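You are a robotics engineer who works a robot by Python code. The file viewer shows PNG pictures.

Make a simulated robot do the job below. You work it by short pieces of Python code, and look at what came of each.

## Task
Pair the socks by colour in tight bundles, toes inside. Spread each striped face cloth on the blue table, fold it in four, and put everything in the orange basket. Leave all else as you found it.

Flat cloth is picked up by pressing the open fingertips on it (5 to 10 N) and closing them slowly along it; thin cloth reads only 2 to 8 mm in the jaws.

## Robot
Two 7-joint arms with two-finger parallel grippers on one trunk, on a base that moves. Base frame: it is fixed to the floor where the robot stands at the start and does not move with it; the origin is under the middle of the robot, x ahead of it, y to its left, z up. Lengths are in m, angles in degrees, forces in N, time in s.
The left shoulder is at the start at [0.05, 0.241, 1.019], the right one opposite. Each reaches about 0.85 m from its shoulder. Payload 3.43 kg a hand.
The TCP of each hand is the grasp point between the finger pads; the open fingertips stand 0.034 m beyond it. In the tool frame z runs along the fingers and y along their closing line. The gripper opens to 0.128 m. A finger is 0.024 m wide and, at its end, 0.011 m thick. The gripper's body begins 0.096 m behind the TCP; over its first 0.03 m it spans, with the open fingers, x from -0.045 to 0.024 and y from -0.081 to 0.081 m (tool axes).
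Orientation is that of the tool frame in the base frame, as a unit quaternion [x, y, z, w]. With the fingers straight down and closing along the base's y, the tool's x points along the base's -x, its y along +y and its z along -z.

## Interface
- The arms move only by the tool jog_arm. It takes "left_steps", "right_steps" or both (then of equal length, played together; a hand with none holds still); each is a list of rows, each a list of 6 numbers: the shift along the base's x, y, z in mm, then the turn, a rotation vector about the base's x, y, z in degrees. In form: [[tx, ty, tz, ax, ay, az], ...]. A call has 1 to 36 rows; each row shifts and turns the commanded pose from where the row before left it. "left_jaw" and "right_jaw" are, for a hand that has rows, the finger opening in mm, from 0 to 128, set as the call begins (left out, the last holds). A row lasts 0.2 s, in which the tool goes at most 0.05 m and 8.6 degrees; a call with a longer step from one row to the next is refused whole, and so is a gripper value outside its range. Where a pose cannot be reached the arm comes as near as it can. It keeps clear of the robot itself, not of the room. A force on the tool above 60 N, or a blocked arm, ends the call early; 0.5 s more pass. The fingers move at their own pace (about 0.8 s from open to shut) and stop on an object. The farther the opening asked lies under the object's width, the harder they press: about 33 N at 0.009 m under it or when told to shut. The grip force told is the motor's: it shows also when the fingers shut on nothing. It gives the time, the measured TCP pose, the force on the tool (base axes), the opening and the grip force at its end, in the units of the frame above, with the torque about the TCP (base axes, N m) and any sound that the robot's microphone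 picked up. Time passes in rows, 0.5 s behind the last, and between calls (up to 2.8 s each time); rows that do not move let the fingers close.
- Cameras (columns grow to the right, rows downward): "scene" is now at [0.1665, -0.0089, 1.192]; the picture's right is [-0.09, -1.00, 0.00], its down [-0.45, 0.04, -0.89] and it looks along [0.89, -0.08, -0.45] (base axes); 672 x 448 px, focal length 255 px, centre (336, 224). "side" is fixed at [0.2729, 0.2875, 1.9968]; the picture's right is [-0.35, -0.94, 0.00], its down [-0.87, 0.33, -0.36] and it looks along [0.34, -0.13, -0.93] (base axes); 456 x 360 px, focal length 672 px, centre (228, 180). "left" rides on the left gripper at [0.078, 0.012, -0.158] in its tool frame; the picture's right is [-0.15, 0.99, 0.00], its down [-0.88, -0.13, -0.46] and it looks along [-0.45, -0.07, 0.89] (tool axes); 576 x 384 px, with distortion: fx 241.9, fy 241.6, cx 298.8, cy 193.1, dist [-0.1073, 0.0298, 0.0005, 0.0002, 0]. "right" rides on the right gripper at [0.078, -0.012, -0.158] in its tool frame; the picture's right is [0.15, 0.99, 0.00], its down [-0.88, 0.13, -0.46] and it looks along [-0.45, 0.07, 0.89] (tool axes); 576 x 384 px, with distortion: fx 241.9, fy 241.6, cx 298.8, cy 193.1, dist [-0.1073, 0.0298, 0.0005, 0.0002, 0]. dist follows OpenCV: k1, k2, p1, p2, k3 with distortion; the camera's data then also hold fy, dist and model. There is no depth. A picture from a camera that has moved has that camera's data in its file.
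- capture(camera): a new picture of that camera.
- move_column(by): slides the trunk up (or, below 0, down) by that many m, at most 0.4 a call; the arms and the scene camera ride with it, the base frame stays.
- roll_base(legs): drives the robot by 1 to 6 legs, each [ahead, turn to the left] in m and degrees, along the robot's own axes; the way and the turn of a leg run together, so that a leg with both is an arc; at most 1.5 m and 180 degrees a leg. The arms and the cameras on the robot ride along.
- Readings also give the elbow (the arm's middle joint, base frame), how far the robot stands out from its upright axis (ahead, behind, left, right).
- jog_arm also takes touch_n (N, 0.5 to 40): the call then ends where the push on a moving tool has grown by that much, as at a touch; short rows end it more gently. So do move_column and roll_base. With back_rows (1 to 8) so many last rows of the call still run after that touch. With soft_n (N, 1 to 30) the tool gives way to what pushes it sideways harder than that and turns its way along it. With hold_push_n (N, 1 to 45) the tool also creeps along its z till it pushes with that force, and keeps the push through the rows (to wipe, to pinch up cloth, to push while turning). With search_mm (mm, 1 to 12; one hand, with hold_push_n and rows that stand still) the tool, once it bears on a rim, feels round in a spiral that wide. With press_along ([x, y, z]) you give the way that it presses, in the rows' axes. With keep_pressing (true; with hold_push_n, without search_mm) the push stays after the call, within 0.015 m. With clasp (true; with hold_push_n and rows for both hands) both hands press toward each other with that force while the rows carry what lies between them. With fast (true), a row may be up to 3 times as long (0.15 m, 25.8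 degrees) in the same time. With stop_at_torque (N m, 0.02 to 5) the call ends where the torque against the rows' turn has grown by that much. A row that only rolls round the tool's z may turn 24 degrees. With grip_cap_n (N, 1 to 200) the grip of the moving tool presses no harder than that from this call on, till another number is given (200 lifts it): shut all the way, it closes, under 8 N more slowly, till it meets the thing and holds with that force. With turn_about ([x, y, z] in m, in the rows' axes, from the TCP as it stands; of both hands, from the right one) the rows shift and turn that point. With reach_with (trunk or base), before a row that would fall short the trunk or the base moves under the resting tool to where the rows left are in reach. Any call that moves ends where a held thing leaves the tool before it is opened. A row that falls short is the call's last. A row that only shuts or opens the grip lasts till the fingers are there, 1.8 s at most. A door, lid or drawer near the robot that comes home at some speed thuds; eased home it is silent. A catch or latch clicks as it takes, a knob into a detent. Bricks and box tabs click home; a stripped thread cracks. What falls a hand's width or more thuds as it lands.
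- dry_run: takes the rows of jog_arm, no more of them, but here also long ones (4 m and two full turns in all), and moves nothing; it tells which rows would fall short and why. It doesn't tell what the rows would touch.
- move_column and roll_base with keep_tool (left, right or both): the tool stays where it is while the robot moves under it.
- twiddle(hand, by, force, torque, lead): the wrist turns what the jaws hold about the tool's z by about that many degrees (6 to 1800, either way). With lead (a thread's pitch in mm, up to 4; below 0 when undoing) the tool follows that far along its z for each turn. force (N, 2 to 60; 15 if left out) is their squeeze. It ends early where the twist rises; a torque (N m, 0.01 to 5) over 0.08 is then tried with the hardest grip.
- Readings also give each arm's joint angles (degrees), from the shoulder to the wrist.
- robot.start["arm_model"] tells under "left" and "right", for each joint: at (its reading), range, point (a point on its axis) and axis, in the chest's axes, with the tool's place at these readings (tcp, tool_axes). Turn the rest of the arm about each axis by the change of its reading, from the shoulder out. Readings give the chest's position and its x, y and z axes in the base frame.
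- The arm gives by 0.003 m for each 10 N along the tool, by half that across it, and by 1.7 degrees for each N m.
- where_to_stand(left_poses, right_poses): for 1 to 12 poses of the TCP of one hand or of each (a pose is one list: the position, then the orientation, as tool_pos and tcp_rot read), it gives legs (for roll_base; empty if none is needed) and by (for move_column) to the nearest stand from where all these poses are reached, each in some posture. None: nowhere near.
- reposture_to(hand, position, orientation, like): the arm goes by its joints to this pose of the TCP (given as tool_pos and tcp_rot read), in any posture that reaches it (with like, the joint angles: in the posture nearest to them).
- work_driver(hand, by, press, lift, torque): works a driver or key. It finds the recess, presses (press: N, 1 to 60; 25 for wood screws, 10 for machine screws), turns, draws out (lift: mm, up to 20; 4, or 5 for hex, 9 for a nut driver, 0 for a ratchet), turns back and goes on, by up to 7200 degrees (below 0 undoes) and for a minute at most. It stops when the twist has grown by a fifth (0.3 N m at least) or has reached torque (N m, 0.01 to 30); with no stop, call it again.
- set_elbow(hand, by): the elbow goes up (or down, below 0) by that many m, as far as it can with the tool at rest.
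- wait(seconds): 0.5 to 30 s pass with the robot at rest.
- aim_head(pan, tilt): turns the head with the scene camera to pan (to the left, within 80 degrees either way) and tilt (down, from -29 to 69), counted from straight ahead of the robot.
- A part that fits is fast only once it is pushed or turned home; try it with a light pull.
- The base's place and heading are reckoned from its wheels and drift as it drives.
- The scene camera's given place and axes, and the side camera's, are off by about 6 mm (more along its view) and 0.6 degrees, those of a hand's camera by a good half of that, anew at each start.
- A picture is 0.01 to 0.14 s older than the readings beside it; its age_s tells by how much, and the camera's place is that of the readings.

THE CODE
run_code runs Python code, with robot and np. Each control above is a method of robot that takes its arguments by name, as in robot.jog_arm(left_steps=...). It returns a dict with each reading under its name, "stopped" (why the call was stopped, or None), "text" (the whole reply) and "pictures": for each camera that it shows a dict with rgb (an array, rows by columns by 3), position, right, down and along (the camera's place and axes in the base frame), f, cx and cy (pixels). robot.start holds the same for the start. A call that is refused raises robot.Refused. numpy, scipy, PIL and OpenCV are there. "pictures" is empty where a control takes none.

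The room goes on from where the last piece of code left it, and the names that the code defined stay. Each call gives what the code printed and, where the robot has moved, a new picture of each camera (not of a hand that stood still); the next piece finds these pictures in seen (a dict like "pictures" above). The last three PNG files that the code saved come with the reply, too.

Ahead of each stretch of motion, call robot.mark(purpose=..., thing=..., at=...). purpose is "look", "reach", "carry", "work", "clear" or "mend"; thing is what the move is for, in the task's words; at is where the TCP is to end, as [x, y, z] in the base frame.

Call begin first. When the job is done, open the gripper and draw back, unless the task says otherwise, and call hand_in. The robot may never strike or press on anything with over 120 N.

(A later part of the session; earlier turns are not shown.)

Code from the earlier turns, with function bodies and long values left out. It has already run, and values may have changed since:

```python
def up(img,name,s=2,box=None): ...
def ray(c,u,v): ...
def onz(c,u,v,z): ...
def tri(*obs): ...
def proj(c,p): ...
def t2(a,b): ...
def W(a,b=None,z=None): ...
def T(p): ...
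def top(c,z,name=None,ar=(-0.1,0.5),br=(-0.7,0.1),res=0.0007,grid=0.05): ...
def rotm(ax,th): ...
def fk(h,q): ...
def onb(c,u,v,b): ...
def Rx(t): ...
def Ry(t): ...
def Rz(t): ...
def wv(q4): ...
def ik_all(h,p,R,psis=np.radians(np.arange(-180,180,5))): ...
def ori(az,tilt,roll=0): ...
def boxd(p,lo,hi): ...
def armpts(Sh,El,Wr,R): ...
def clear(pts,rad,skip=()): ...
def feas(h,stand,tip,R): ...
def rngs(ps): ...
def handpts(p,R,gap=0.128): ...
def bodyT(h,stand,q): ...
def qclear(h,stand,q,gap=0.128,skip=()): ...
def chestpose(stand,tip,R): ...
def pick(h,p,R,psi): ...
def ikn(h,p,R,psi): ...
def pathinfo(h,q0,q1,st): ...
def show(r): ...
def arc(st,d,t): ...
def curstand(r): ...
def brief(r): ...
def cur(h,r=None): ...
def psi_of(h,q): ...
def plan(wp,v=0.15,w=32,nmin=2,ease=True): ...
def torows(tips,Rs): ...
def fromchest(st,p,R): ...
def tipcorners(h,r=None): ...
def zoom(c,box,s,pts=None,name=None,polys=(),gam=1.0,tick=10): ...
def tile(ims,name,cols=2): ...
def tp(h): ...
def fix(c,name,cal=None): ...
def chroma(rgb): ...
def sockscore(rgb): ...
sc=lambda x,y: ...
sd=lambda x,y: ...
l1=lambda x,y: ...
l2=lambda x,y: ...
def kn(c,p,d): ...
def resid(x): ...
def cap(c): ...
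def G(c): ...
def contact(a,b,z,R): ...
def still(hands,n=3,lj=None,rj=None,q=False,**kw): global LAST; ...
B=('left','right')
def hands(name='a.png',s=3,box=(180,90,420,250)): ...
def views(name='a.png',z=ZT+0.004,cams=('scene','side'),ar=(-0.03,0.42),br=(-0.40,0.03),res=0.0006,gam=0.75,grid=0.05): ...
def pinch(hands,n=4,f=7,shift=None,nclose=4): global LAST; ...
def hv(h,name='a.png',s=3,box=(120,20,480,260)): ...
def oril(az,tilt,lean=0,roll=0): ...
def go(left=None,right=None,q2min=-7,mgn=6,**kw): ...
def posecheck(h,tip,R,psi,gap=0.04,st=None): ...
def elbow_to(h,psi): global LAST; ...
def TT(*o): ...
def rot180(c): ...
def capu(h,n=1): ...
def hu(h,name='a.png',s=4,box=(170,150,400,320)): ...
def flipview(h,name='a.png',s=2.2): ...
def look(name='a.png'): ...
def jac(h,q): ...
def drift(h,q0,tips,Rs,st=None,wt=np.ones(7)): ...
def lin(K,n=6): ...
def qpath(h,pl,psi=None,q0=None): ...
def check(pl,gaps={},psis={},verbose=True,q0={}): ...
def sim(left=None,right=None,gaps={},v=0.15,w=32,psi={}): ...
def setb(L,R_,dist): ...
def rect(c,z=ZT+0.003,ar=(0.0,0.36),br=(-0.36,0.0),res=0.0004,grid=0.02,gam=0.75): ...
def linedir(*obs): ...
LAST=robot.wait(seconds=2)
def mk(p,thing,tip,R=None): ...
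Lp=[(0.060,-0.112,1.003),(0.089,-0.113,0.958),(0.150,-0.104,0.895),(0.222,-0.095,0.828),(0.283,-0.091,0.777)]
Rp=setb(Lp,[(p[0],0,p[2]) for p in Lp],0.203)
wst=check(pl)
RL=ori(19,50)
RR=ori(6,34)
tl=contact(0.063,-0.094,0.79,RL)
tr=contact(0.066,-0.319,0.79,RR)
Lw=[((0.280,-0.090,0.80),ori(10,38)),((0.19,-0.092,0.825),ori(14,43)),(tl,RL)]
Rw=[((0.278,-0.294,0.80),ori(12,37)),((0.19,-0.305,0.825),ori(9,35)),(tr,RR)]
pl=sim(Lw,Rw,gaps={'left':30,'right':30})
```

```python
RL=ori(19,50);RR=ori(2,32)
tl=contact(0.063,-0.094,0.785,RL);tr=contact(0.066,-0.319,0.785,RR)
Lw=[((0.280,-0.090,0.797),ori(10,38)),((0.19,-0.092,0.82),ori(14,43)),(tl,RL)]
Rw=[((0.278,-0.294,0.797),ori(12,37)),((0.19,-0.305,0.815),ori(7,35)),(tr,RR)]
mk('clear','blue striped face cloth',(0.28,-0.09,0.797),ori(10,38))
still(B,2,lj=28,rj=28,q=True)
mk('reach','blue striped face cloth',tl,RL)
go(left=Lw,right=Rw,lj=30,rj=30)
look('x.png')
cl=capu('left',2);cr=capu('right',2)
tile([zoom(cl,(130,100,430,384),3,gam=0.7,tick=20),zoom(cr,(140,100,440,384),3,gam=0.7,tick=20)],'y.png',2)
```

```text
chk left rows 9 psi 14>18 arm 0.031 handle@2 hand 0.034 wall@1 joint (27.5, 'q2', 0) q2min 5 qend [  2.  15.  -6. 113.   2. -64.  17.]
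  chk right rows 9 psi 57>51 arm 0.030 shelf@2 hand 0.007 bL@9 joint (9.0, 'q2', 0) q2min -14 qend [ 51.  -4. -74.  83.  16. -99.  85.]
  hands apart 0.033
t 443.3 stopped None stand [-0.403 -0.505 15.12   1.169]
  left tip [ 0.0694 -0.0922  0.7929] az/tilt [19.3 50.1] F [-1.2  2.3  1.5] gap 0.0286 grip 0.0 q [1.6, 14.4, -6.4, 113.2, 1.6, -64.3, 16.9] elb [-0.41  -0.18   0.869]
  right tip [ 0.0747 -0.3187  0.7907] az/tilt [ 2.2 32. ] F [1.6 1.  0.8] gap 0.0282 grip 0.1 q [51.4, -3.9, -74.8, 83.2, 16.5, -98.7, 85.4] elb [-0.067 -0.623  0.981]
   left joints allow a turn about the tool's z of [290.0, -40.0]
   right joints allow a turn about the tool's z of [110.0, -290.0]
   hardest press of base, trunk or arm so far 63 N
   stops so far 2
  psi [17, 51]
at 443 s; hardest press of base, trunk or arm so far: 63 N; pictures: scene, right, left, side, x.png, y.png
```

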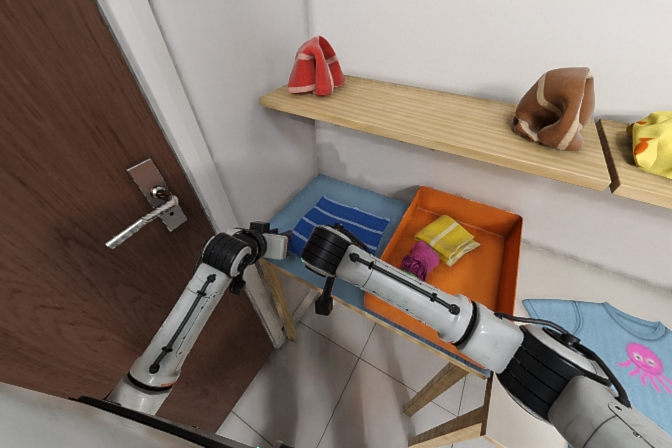

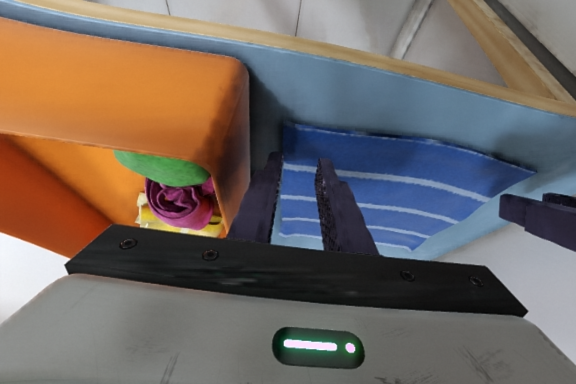

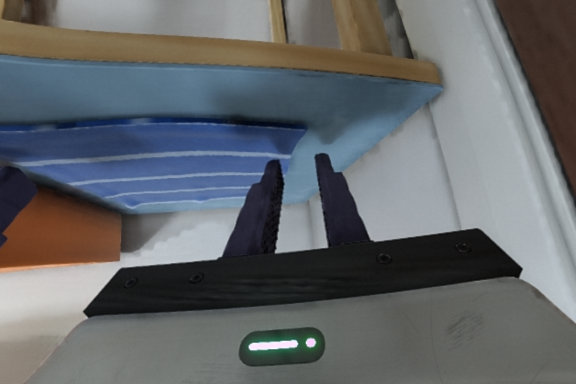

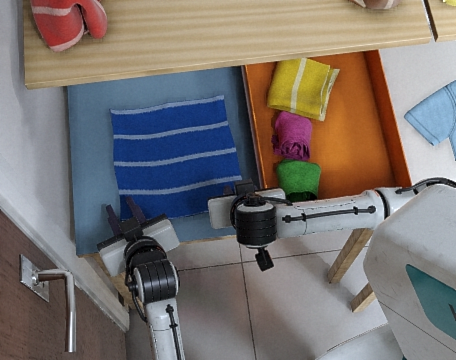

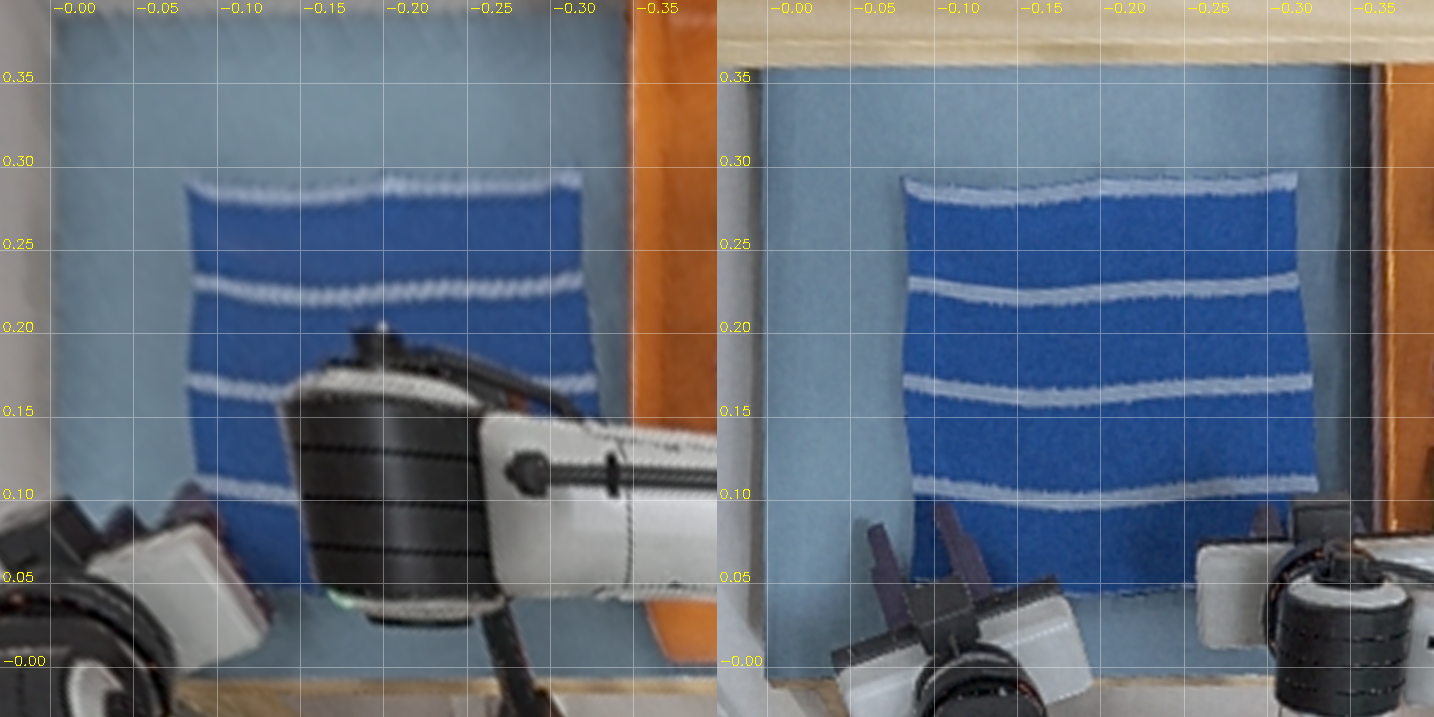

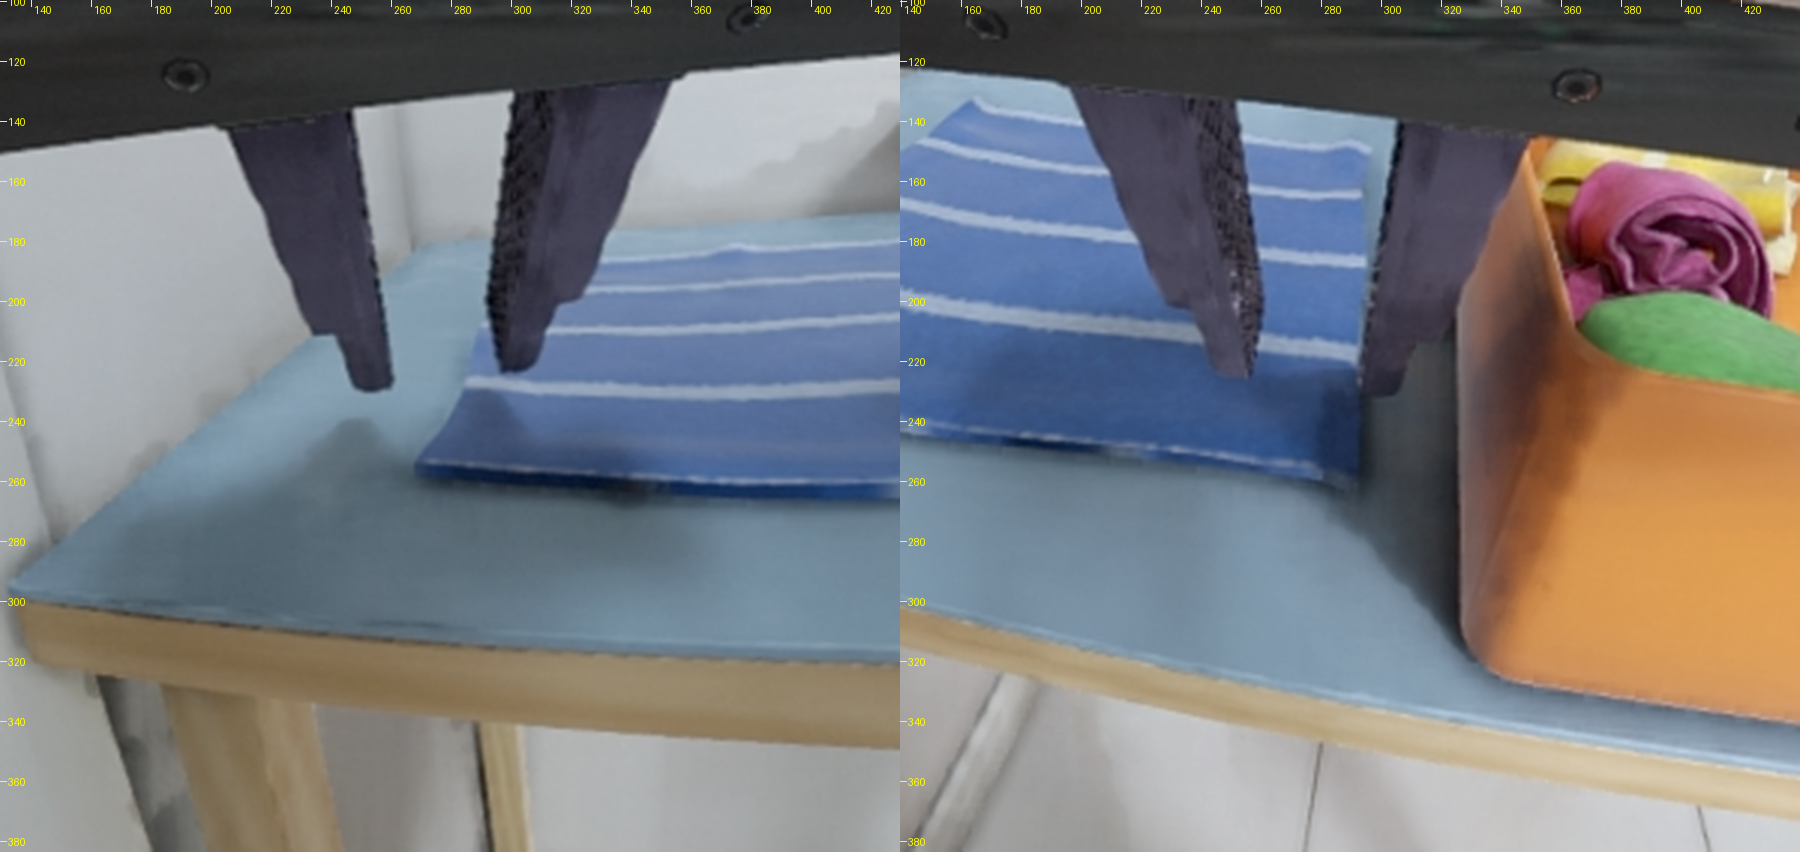

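```python
print(T(onz(cl,268,255,0.764)).round(4),T(onz(cl,300,256.5,0.764)).round(4),T(onz(cl,285,227,0.764)).round(4))
print(T(onz(cr,292,258,0.764)).round(4),T(onz(cr,250,252,0.764)).round(4),T(onz(cr,292,217,0.764)).round(4),T(onz(cr,296,148,0.764)).round(4),T(onz(cr,164,132,0.764)).round(4))
```

```text
[ 0.051  -0.0869  0.764 ] [ 0.0496 -0.1132  0.764 ] [ 0.1101 -0.0886  0.764 ]
[ 0.0543 -0.336   0.764 ] [ 0.0526 -0.3005  0.764 ] [ 0.1105 -0.3299  0.764 ] [ 0.3082 -0.3158  0.764 ] [ 0.304  -0.0689  0.764 ]
at 443 s; hardest press of base, trunk or arm so far: 63 N; pictures: none, as the robot has not moved
```

```python
tl=contact(0.061,-0.093,0.7635,RL);tr=contact(0.064,-0.3205,0.7635,RR)
go(left=[(tl,RL)],right=[(tr,RR)],v=0.08,quiet=True)
pinch(B,n=3,f=7,shift={'left':-0.011*RL[:,1],'right':0.011*RR[:,1]},nclose=6)
cl=capu('left',1);cr=capu('right',1)
tile([zoom(cl,(130,100,430,330),3,gam=0.7,tick=20),zoom(cr,(140,100,440,330),3,gam=0.7,tick=20)],'y.png',2)
```

```text
pressed [('left', array([ 0.0678, -0.0907,  0.7716]), 6.3), ('right', array([ 0.0729, -0.3193,  0.7692]), 6.2)]
t 446.8 stopped None stand [-0.404 -0.506 15.126  1.169]
  left tip [ 0.0714 -0.1017  0.7716] az/tilt [18.6 50.3] F [-1.1  2.6  8.9] gap 0.0024 grip 33.1 q [0.2, 13.1, -7.4, 110.4, 0.0, -59.8, 17.4] elb [-0.415 -0.189  0.867]
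  right tip [ 0.0724 -0.3084  0.769 ] az/tilt [ 2.6 32.2] F [ 1.1 -1.3  3.5] gap 0.0031 grip 32.3 q [49.7, -5.9, -75.8, 78.6, 14.4, -95.3, 86.1] elb [-0.077 -0.614  0.975]
   left joints allow a turn about the tool's z of [300.0, -40.0]
   right joints allow a turn about the tool's z of [100.0, -290.0]
   hardest press of base, trunk or arm so far 63 N
   stops so far 2
at 447 s; hardest press of base, trunk or arm so far: 63 N; pictures: scene, right, left, side, y.png
```

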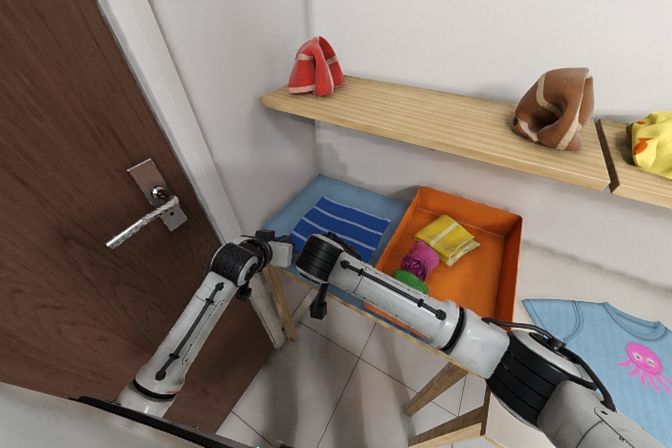

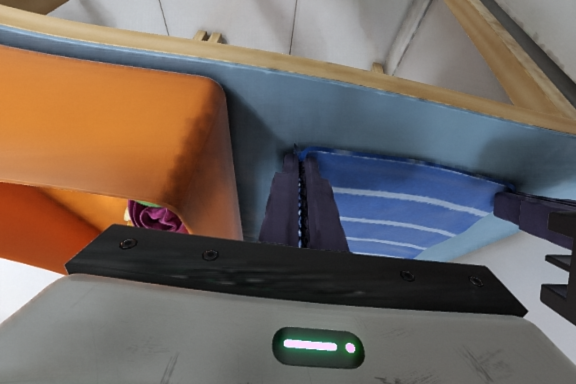

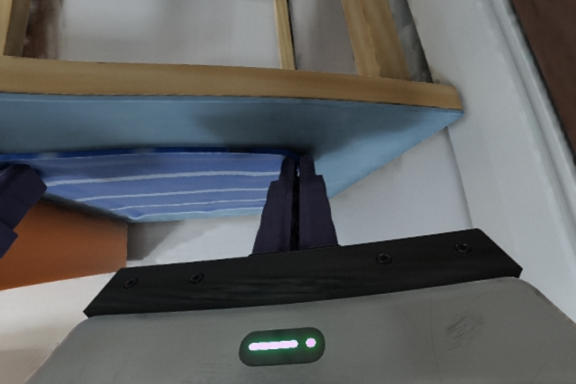

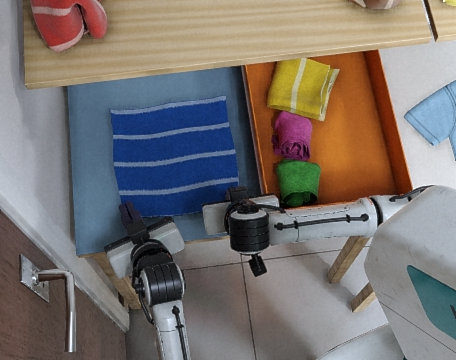

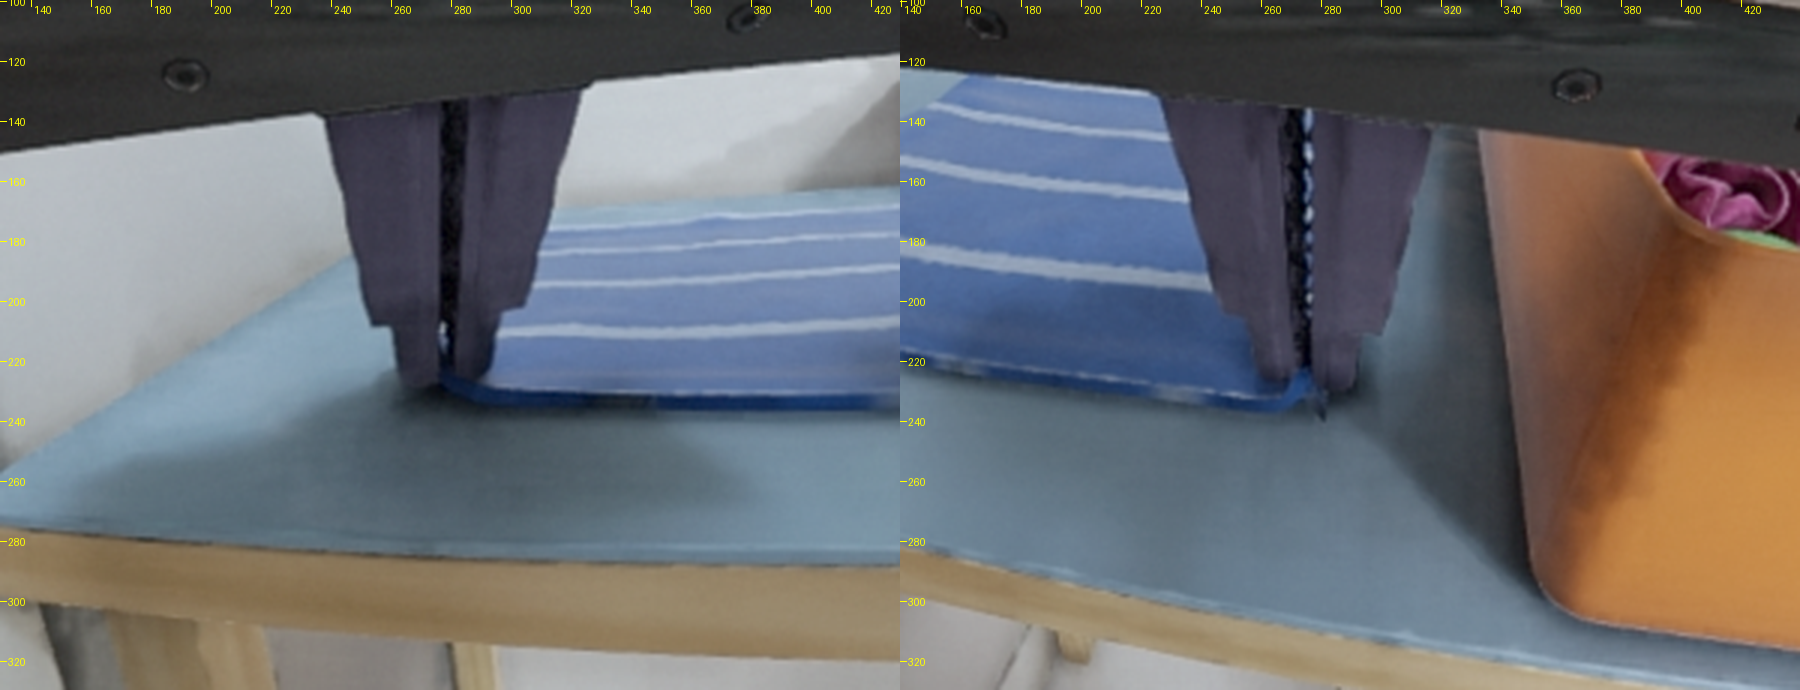

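```python
Lp=[(0.087,-0.101,0.818),(0.125,-0.10,0.858),(0.172,-0.099,0.872),(0.225,-0.097,0.854),(0.258,-0.096,0.818),(0.269,-0.095,0.785)]
Rp=[(0.088,-0.307,0.816),(0.126,-0.305,0.857),(0.173,-0.303,0.872),(0.227,-0.301,0.854),(0.261,-0.299,0.818),(0.272,-0.298,0.784)]
Lw=list(zip(Lp,[ori(18,49),ori(17,48),ori(16,47),ori(14,44),ori(13,40),ori(12,38)]))
Rw=list(zip(Rp,[ori(4,34),ori(7,38),ori(10,41),ori(12,41),ori(13,38),ori(13,36)]))
pl=sim(Lw,Rw,v=0.12);wst=check(pl,verbose=False)
if min(wst.values())>0.008:
    mk('work','blue striped face cloth',Lw[-1][0],Lw[-1][1])
    go(left=Lw,right=Rw,v=0.12,hold=1,quiet=True);brief(LAST);look('x.png')
    cl=capu('left',1);cr=capu('right',1)
    tile([zoom(cl,(130,100,430,330),3,gam=0.7,tick=20),zoom(cr,(140,100,440,330),3,gam=0.7,tick=20)],'y.png',2)
```

```text
chk left rows 14 psi 16>14 arm 0.037 handle@11 hand 0.041 wall@14 joint (28.0, 'q2', 14) q2min 5 qend [ 48.   5. -13.  51.  10. -60.   5.]
  chk right rows 14 psi 50>57 arm 0.033 shelf@12 hand 0.025 bL@14 joint (12.4, 'q2', 14) q2min -11 qend [ 64. -11. -68.  37.  25. -61.  56.]
  hands apart 0.016
t 450.1 stopped None stand [-0.403 -0.506 15.12   1.17 ]
  left tip [ 0.2685 -0.095   0.7816] az/tilt [12.5 37.8] F [0.7 1.2 3. ] gap 0.0024 grip 33.5 q [47.8, 4.7, -13.2, 50.7, 9.8, -59.6, 4.7] elb [-0.189 -0.176  0.977]
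  right tip [ 0.2726 -0.2986  0.781 ] az/tilt [12.5 36.2] F [-1.4  0.6  0.8] gap 0.0031 grip 33.0 q [63.3, -11.1, -67.2, 36.2, 23.2, -60.9, 55.6] elb [-0.05  -0.579  1.042]
   left joints allow a turn about the tool's z of [200.0, -180.0]
   right joints allow a turn about the tool's z of [120.0, -240.0]
   hardest press of base, trunk or arm so far 63 N
   stops so far 2
at 450 s; hardest press of base, trunk or arm so far: 63 N; pictures: scene, right, left, side, x.png, y.png
```

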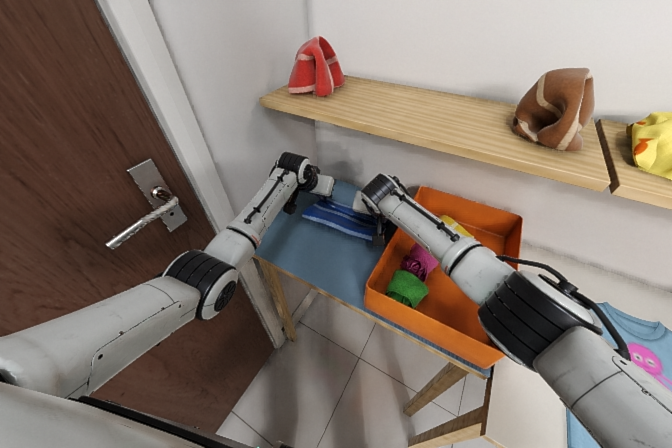

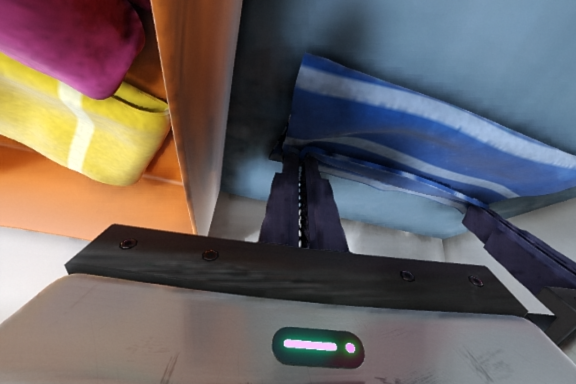

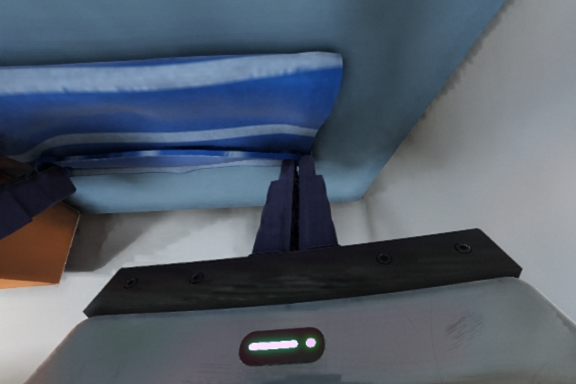

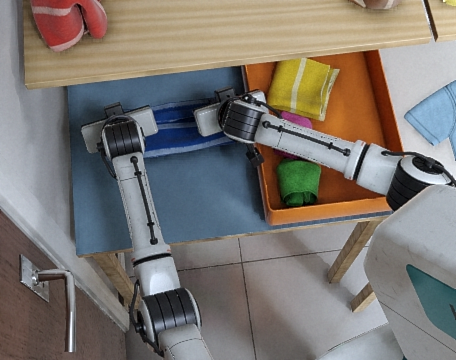

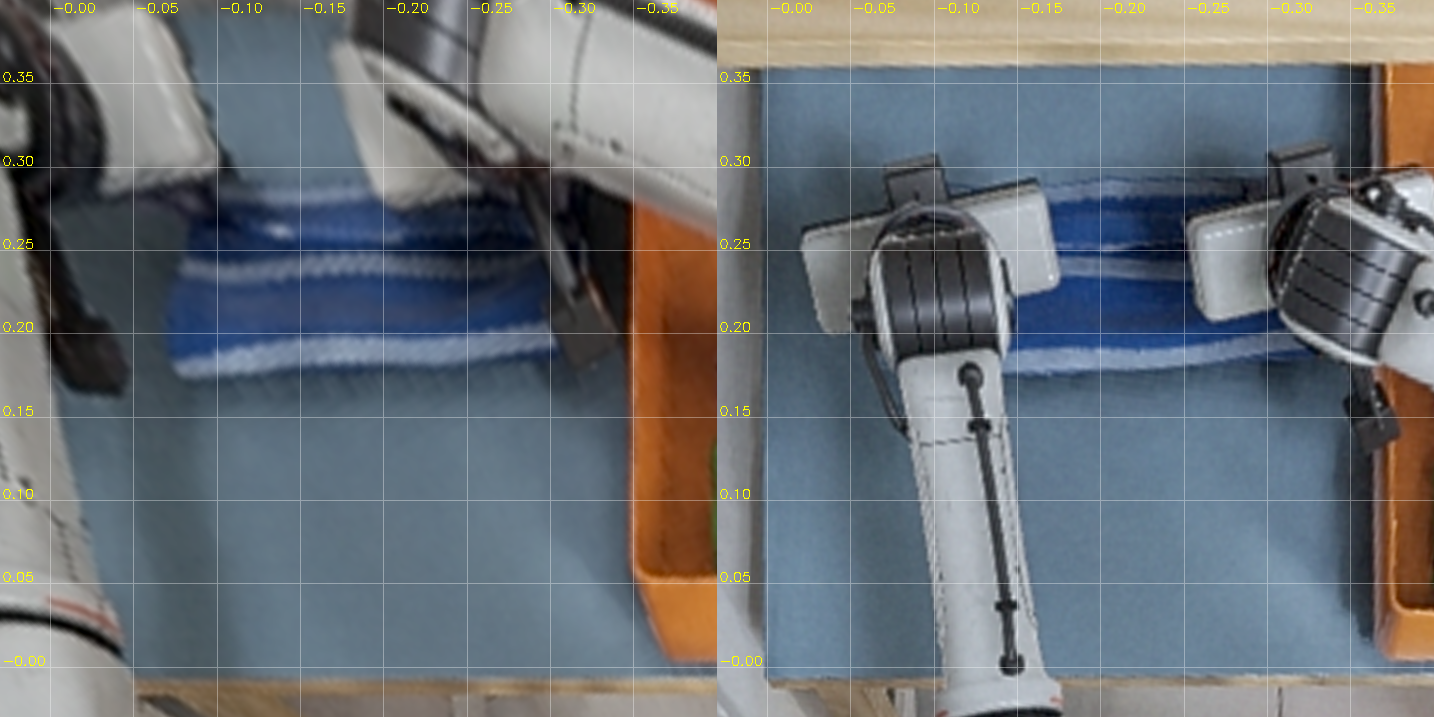

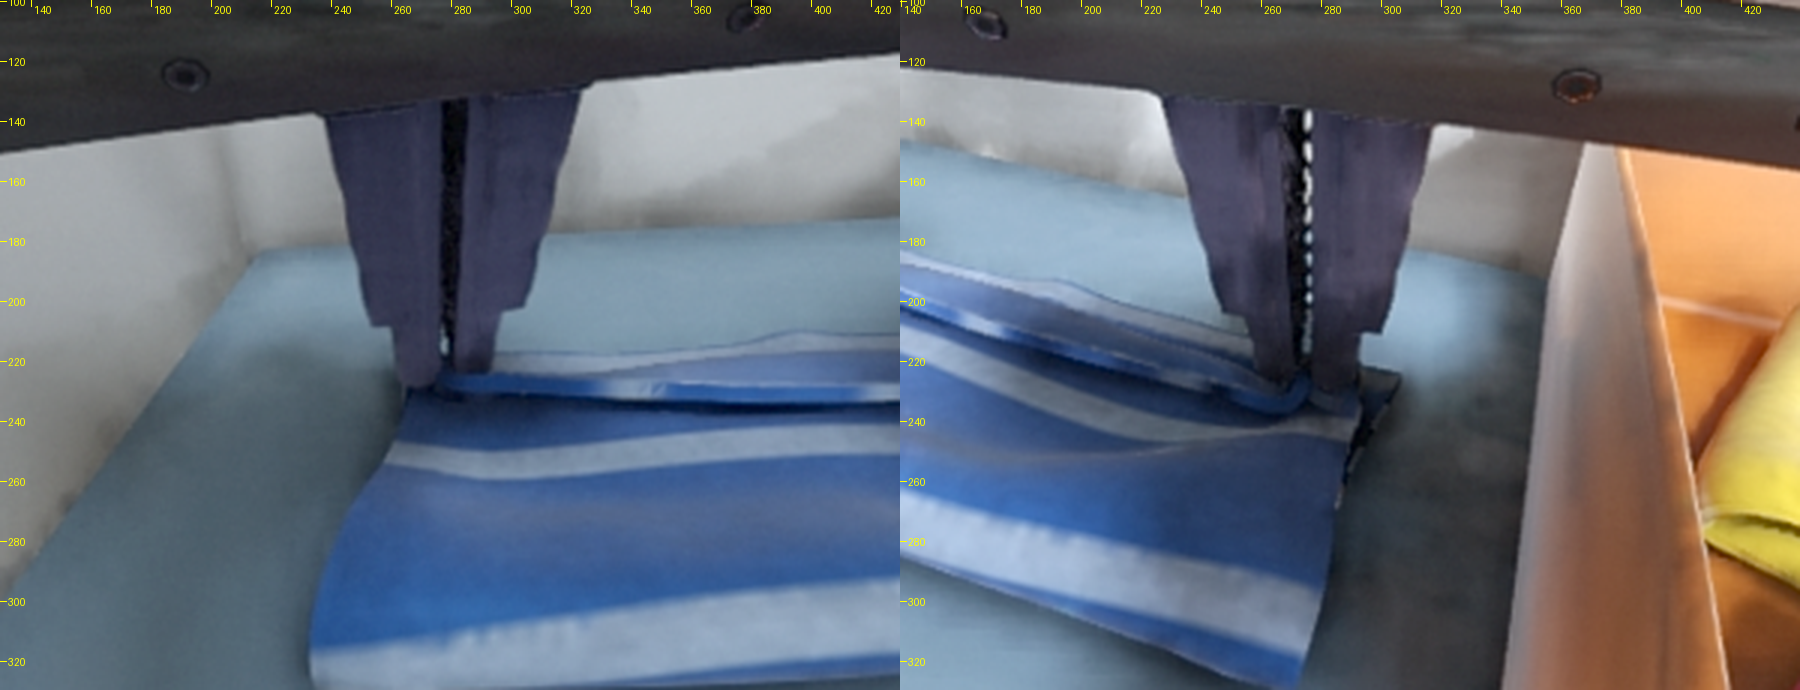

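```python
for az,tl_,ln in ((25,40,0),(30,42,0),(35,45,0),(40,48,0),(20,45,-10),(15,42,-12),(30,50,0)):
    R=oril(az,tl_,ln)
    for psi in (55,65):
        print('R',az,tl_,ln,psi,posecheck('right',contact(0.235,-0.205,0.765,R),R,psi,0.046))
for tip in ((0.11,-0.5,0.79),(0.11,-0.58,0.90),(0.24,-0.5,0.80)):
  for az,tl_,ln in ((-20,32,0),(-30,35,0),(-40,35,0)):
    R=oril(az,tl_,ln)
    for psi in (20,40,55):
        print('L',tip,az,tl_,ln,psi,posecheck('left',tip,R,psi,0.03))
```

```text
R 25 40 0 55 None
R 25 40 0 65 None
R 30 42 0 55 (array([ 64., -23., -69.,  19.,  25., -42.,  42.]), (0.077, 'bL'), (0.034, 'bL'))
R 30 42 0 65 (array([ 65., -22., -78.,  19.,  33., -41.,  44.]), (0.077, 'bL'), (0.034, 'bL'))
R 35 45 0 55 (array([ 60., -16., -70.,  32.,  23., -41.,  41.]), (0.063, 'bL'), (0.015, 'bL'))
R 35 45 0 65 (array([ 63., -15., -79.,  32.,  30., -40.,  45.]), (0.063, 'bL'), (0.015, 'bL'))
R 40 48 0 55 (array([ 58., -11., -70.,  38.,  23., -38.,  38.]), (0.048, 'bL'), (-0.002, 'bL'))
R 40 48 0 65 (array([ 61., -10., -79.,  38.,  29., -36.,  43.]), (0.048, 'bL'), (-0.002, 'bL'))
R 20 45 -10 55 None
R 20 45 -10 65 None
R 15 42 -12 55 None
R 15 42 -12 65 None
R 30 50 0 55 (array([ 57., -15., -72.,  36.,  10., -42.,  57.]), (0.058, 'bL'), (0.025, 'bL'))
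R 30 50 0 65 (array([ 60., -15., -81.,  36.,  16., -41.,  61.]), (0.058, 'bL'), (0.025, 'bL'))
L (0.11, -0.5, 0.79) -20 32 0 20 (array([ 31.,  -8., -50.,  89.,   9., -84.,  20.]), (0.063, 'bF'), (0.033, 'bF'))
L (0.11, -0.5, 0.79) -20 32 0 40 (array([ 43.,  -0., -64.,  89.,  22., -80.,  33.]), (0.063, 'bF'), (0.033, 'bF'))
L (0.11, -0.5, 0.79) -20 32 0 55 (array([ 52.,   4., -75.,  89.,  30., -75.,  43.]), (0.063, 'bF'), (0.033, 'bF'))
L (0.11, -0.5, 0.79) -30 35 0 20 (array([ 29.,  -4., -48.,  91.,  16., -79.,   8.]), (0.058, 'bF'), (0.029, 'bF'))
L (0.11, -0.5, 0.79) -30 35 0 40 (array([ 41.,   4., -62.,  91.,  26., -74.,  22.]), (0.058, 'bF'), (0.029, 'bF'))
L (0.11, -0.5, 0.79) -30 35 0 55 (array([ 51.,   8., -74.,  91.,  33., -68.,  32.]), (0.044, 'handle'), (0.029, 'bF'))
L (0.11, -0.5, 0.79) -40 35 0 20 (array([ 31.,  -3., -44.,  90.,  24., -78.,  -5.]), (0.058, 'bF'), (0.03, 'bF'))
L (0.11, -0.5, 0.79) -40 35 0 40 (array([ 41.,   5., -59.,  90.,  34., -71.,   8.]), (0.058, 'bF'), (0.03, 'bF'))
L (0.11, -0.5, 0.79) -40 35 0 55 (array([ 51.,  10., -71.,  90.,  41., -65.,  17.]), (0.034, 'handle'), (0.03, 'bF'))
L (0.11, -0.58, 0.9) -20 32 0 20 (array([ 42., -23., -51.,  84.,   9., -97.,  25.]), (0.117, 'shelf'), (0.057, 'bR'))
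L (0.11, -0.58, 0.9) -20 32 0 40 (array([ 54., -15., -62.,  84.,  24., -93.,  38.]), (0.117, 'shelf'), (0.057, 'bR'))
L (0.11, -0.58, 0.9) -20 32 0 55 (array([ 63., -11., -71.,  84.,  35., -88.,  47.]), (0.117, 'shelf'), (0.057, 'bR'))
L (0.11, -0.58, 0.9) -30 35 0 20 (array([ 41., -18., -49.,  88.,  14., -92.,  15.]), (0.117, 'shelf'), (0.058, 'bR'))
L (0.11, -0.58, 0.9) -30 35 0 40 (array([ 52., -11., -61.,  88.,  28., -87.,  28.]), (0.117, 'shelf'), (0.058, 'bR'))
L (0.11, -0.58, 0.9) -30 35 0 55 (array([ 62.,  -6., -71.,  88.,  38., -82.,  37.]), (0.11, 'handle'), (0.058, 'bR'))
L (0.11, -0.58, 0.9) -40 35 0 20 (array([ 42., -17., -47.,  88.,  22., -91.,   5.]), (0.106, 'shelf'), (0.059, 'shelf'))
L (0.11, -0.58, 0.9) -40 35 0 40 (array([ 53.,  -8., -59.,  88.,  35., -84.,  17.]), (0.106, 'shelf'), (0.059, 'shelf'))
L (0.11, -0.58, 0.9) -40 35 0 55 (array([ 62.,  -4., -69.,  88.,  45., -77.,  25.]), (0.096, 'handle'), (0.059, 'shelf'))
L (0.24, -0.5, 0.8) -20 32 0 20 (array([ 51., -21., -40.,  47.,  15., -67.,   9.]), (0.029, 'shelf'), (0.064, 'bL'))
L (0.24, -0.5, 0.8) -20 32 0 40 (array([ 58., -15., -56.,  47.,  30., -64.,  17.]), (0.029, 'shelf'), (0.064, 'bL'))
L (0.24, -0.5, 0.8) -20 32 0 55 (array([ 63., -13., -69.,  47.,  41., -60.,  23.]), (0.029, 'shelf'), (0.064, 'bL'))
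L (0.24, -0.5, 0.8) -30 35 0 20 (array([ 50., -17., -39.,  51.,  22., -64.,  -4.]), (0.033, 'shelf'), (0.048, 'bL'))
L (0.24, -0.5, 0.8) -30 35 0 40 (array([ 56., -11., -55.,  51.,  36., -60.,   4.]), (0.033, 'shelf'), (0.048, 'bL'))
L (0.24, -0.5, 0.8) -30 35 0 55 (array([ 62.,  -8., -68.,  51.,  47., -56.,  10.]), (0.033, 'shelf'), (0.048, 'bL'))
L (0.24, -0.5, 0.8) -40 35 0 20 (array([ 52., -16., -36.,  46.,  31., -64., -19.]), (0.022, 'shelf'), (0.041, 'bL'))
L (0.24, -0.5, 0.8) -40 35 0 40 (array([ 58., -11., -54.,  46.,  46., -59., -12.]), (0.022, 'shelf'), (0.041, 'bL'))
L (0.24, -0.5, 0.8) -40 35 0 55 (array([ 63.,  -8., -67.,  46.,  57., -54.,  -8.]), (0.022, 'shelf'), (0.041, 'bL'))
at 450 s; hardest press of base, trunk or arm so far: 63 N; pictures: none, as the robot has not moved
```

```python
RL=oril(13,37,-4)
Lw=[((0.262,-0.095,0.805),ori(12,38)),((0.250,-0.092,0.825),ori(12,38)),(contact(0.235,-0.088,0.805,RL),RL)]
Rw=[((0.265,-0.299,0.805),ori(12,36)),((0.225,-0.315,0.87),ori(15,45)),((0.17,-0.40,0.93),ori(25,55))]
pl=sim(Lw,Rw,gaps={'left':30,'right':40});wst=check(pl,{'left':30,'right':30},verbose=False);print(wst)
if min(wst.values())>0.005:
    mk('clear','blue striped face cloth',Lw[-1][0],Lw[-1][1])
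    still(B,2,lj=22,rj=22,q=True)
    go(left=Lw,right=Rw,lj=30,rj=30,quiet=True);brief(LAST);look('x.png')
    cl=capu('left',2)
    zoom(cl,(130,100,560,384),3,gam=0.7,tick=20,name='y.png')
```

```text
chk left rows 9 psi 14>13 arm 0.025 handle@9 hand 0.024 wall@9 joint (27.7, 'q2', 0) q2min 5 qend [ 44.   8. -10.  63.  14. -69.   4.]
  chk right rows 9 psi 56>63 arm 0.032 shelf@2 hand 0.014 bL@0 joint (12.0, 'q2', 0) q2min -11 qend [ 56.  28. -69. 115.  13. -82.  66.]
  hands apart 0.039
{'left': 0.023674642871074847, 'right': 0.01826671984872572}
t 457.9 stopped None stand [-0.403 -0.506 15.12   1.169]
  left tip [ 0.243  -0.0849  0.8112] az/tilt [ 7.7 37.2] F [0.5 1.8 3.1] gap 0.0303 grip 0.1 q [44.3, 7.9, -9.8, 62.9, 14.4, -68.8, 3.9] elb [-0.207 -0.162  0.963]
  right tip [ 0.169  -0.3996  0.9295] az/tilt [25.1 54.8] F [ 0.6  2.7 -1.4] gap 0.0299 grip 0.1 q [57.0, 28.0, -70.5, 115.5, 13.9, -81.9, 66.2] elb [-0.026 -0.787  1.021]
   left joints allow a turn about the tool's z of [210.0, -150.0]
   right joints allow a turn about the tool's z of [150.0, -310.0]
   hardest press of base, trunk or arm so far 63 N
   stops so far 2
at 458 s; hardest press of base, trunk or arm so far: 63 N; pictures: scene, right, left, side, x.png, y.png
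```

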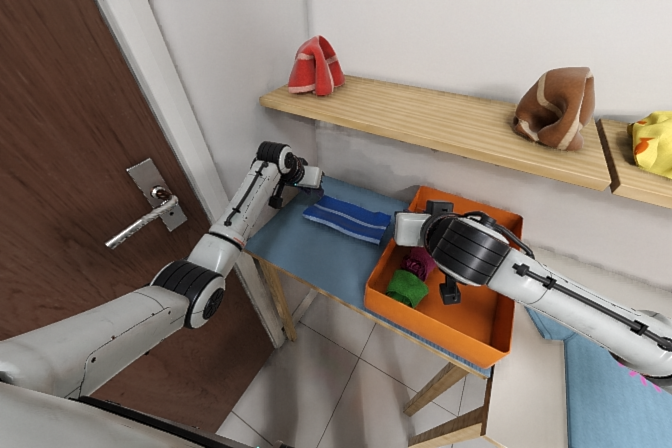

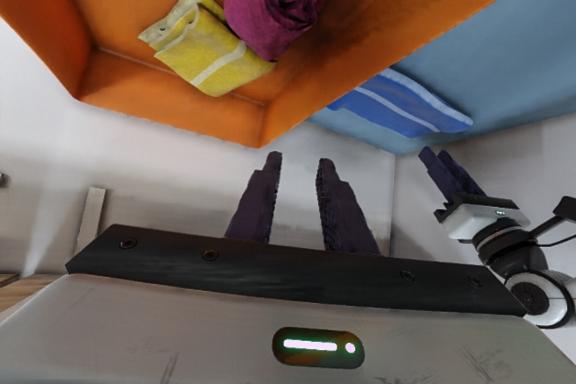

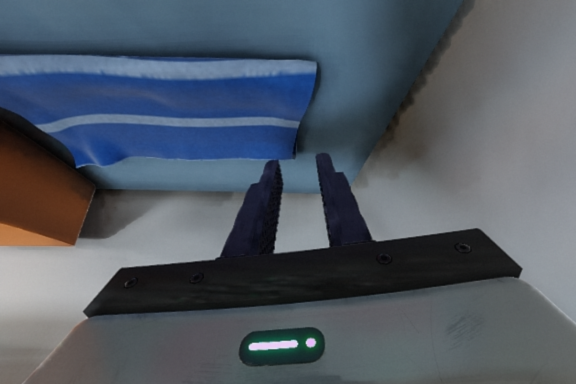

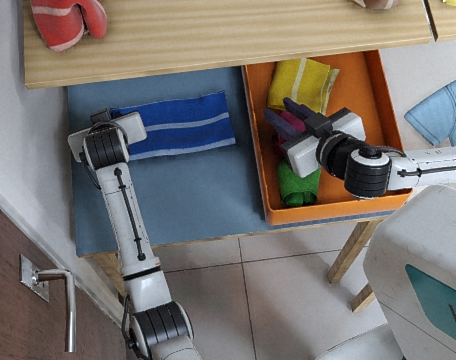

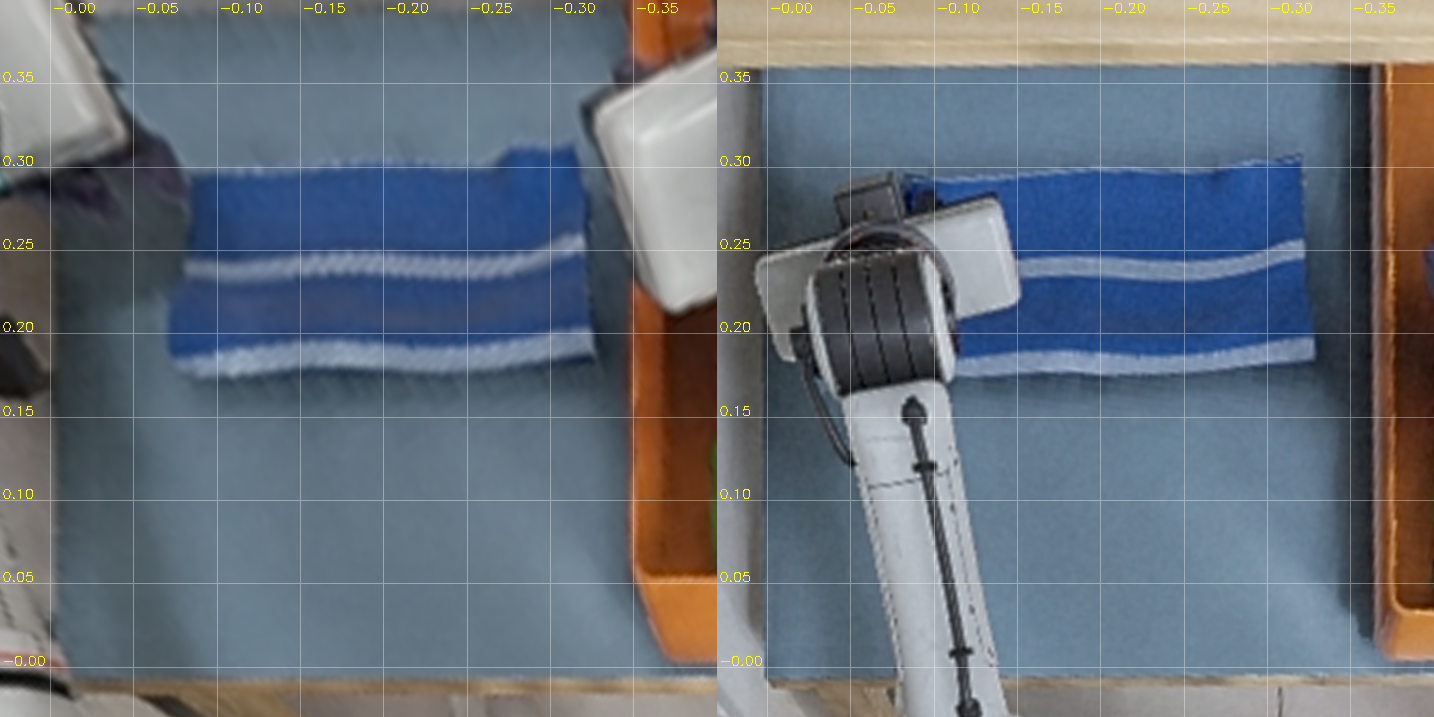

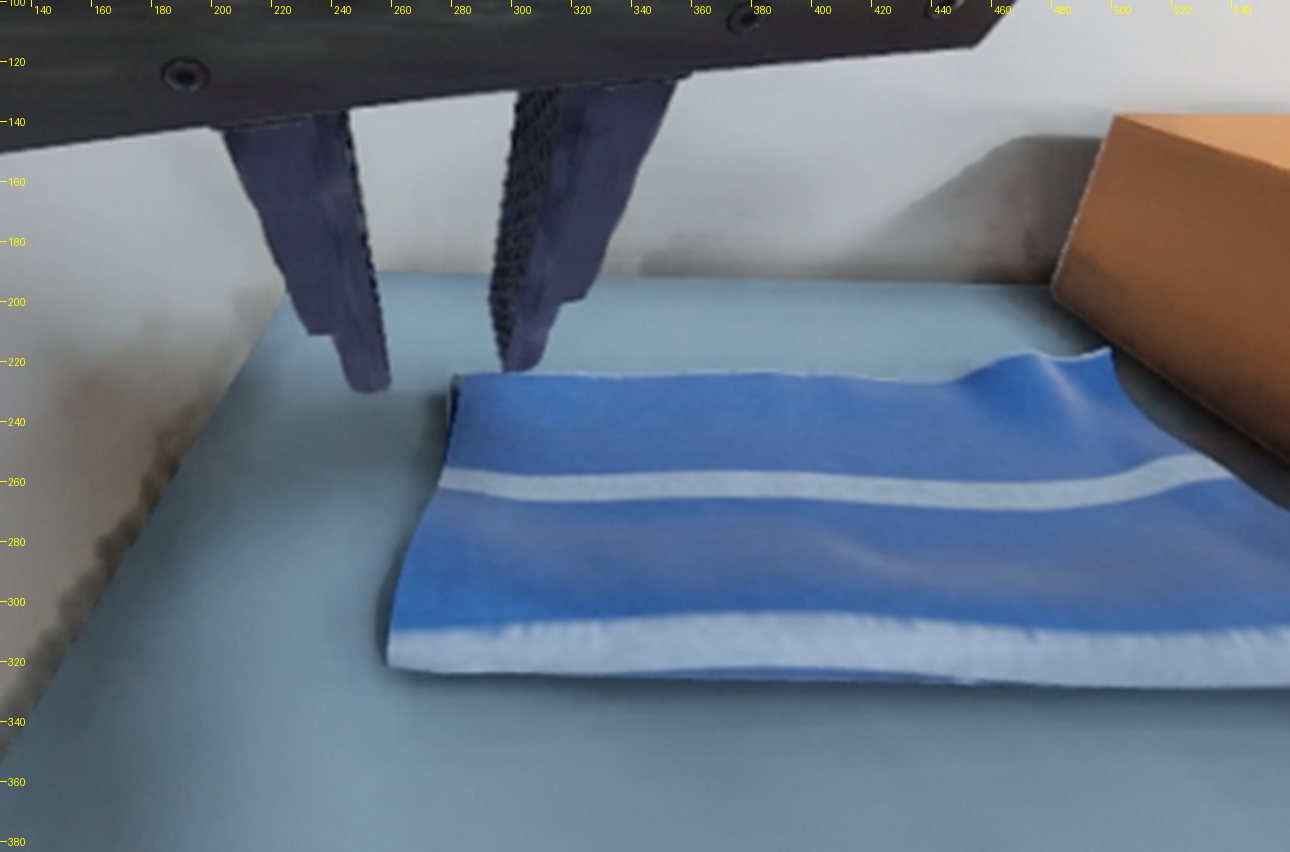

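```python
for uv,z in (((277,260),0.768),((281,224),0.765),((259,320),0.772),((499,215),0.772),((540,255),0.77)): print(T(onz(cl,*uv,z)).round(4))
e=T(onz(cl,277,260,0.768))
tl=contact(0.236,e[1]-0.008,0.770,RL);print(tl)
mk('reach','blue striped face cloth',tl,RL)
go(left=[(tl,RL)],v=0.08,quiet=True)
pinch(['left'],n=4,f=8,shift={'left':-0.008*RL[:,1]*[1,1,0]},nclose=6)
cl=capu('left',2)
zoom(cl,(130,100,560,384),3,gam=0.7,tick=20,name='y.png')
```

```text
[ 0.2343 -0.086   0.768 ]
[ 0.297  -0.0842  0.765 ]
[ 0.1703 -0.0806  0.772 ]
[ 0.319  -0.3404  0.772 ]
[ 0.2505 -0.3297  0.77  ]
[ 0.2441 -0.0917  0.7763]
pressed [('left', array([ 0.2447, -0.0923,  0.7708]), 7.5)]
t 462.3 stopped None stand [-0.404 -0.506 15.12   1.169]
  left tip [ 0.2465 -0.1001  0.7718] az/tilt [ 7.4 37.8] F [-1.8  3.8  8.9] gap 0.0054 grip 23.6 q [42.0, 6.0, -10.4, 58.8, 12.9, -61.9, 5.0] elb [-0.211 -0.174  0.953]
  right tip [ 0.1687 -0.3996  0.93  ] az/tilt [25.2 55. ] F [ 0.2  2.5 -1.4] gap 0.0299 grip 0.2 q [57.0, 27.9, -70.5, 115.5, 13.9, -82.0, 66.2] elb [-0.026 -0.787  1.021]
   left joints allow a turn about the tool's z of [210.0, -150.0]
   hardest press of base, trunk or arm so far 63 N
   stops so far 2
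at 462 s; hardest press of base, trunk or arm so far: 63 N; pictures: scene, left, side, y.png
```

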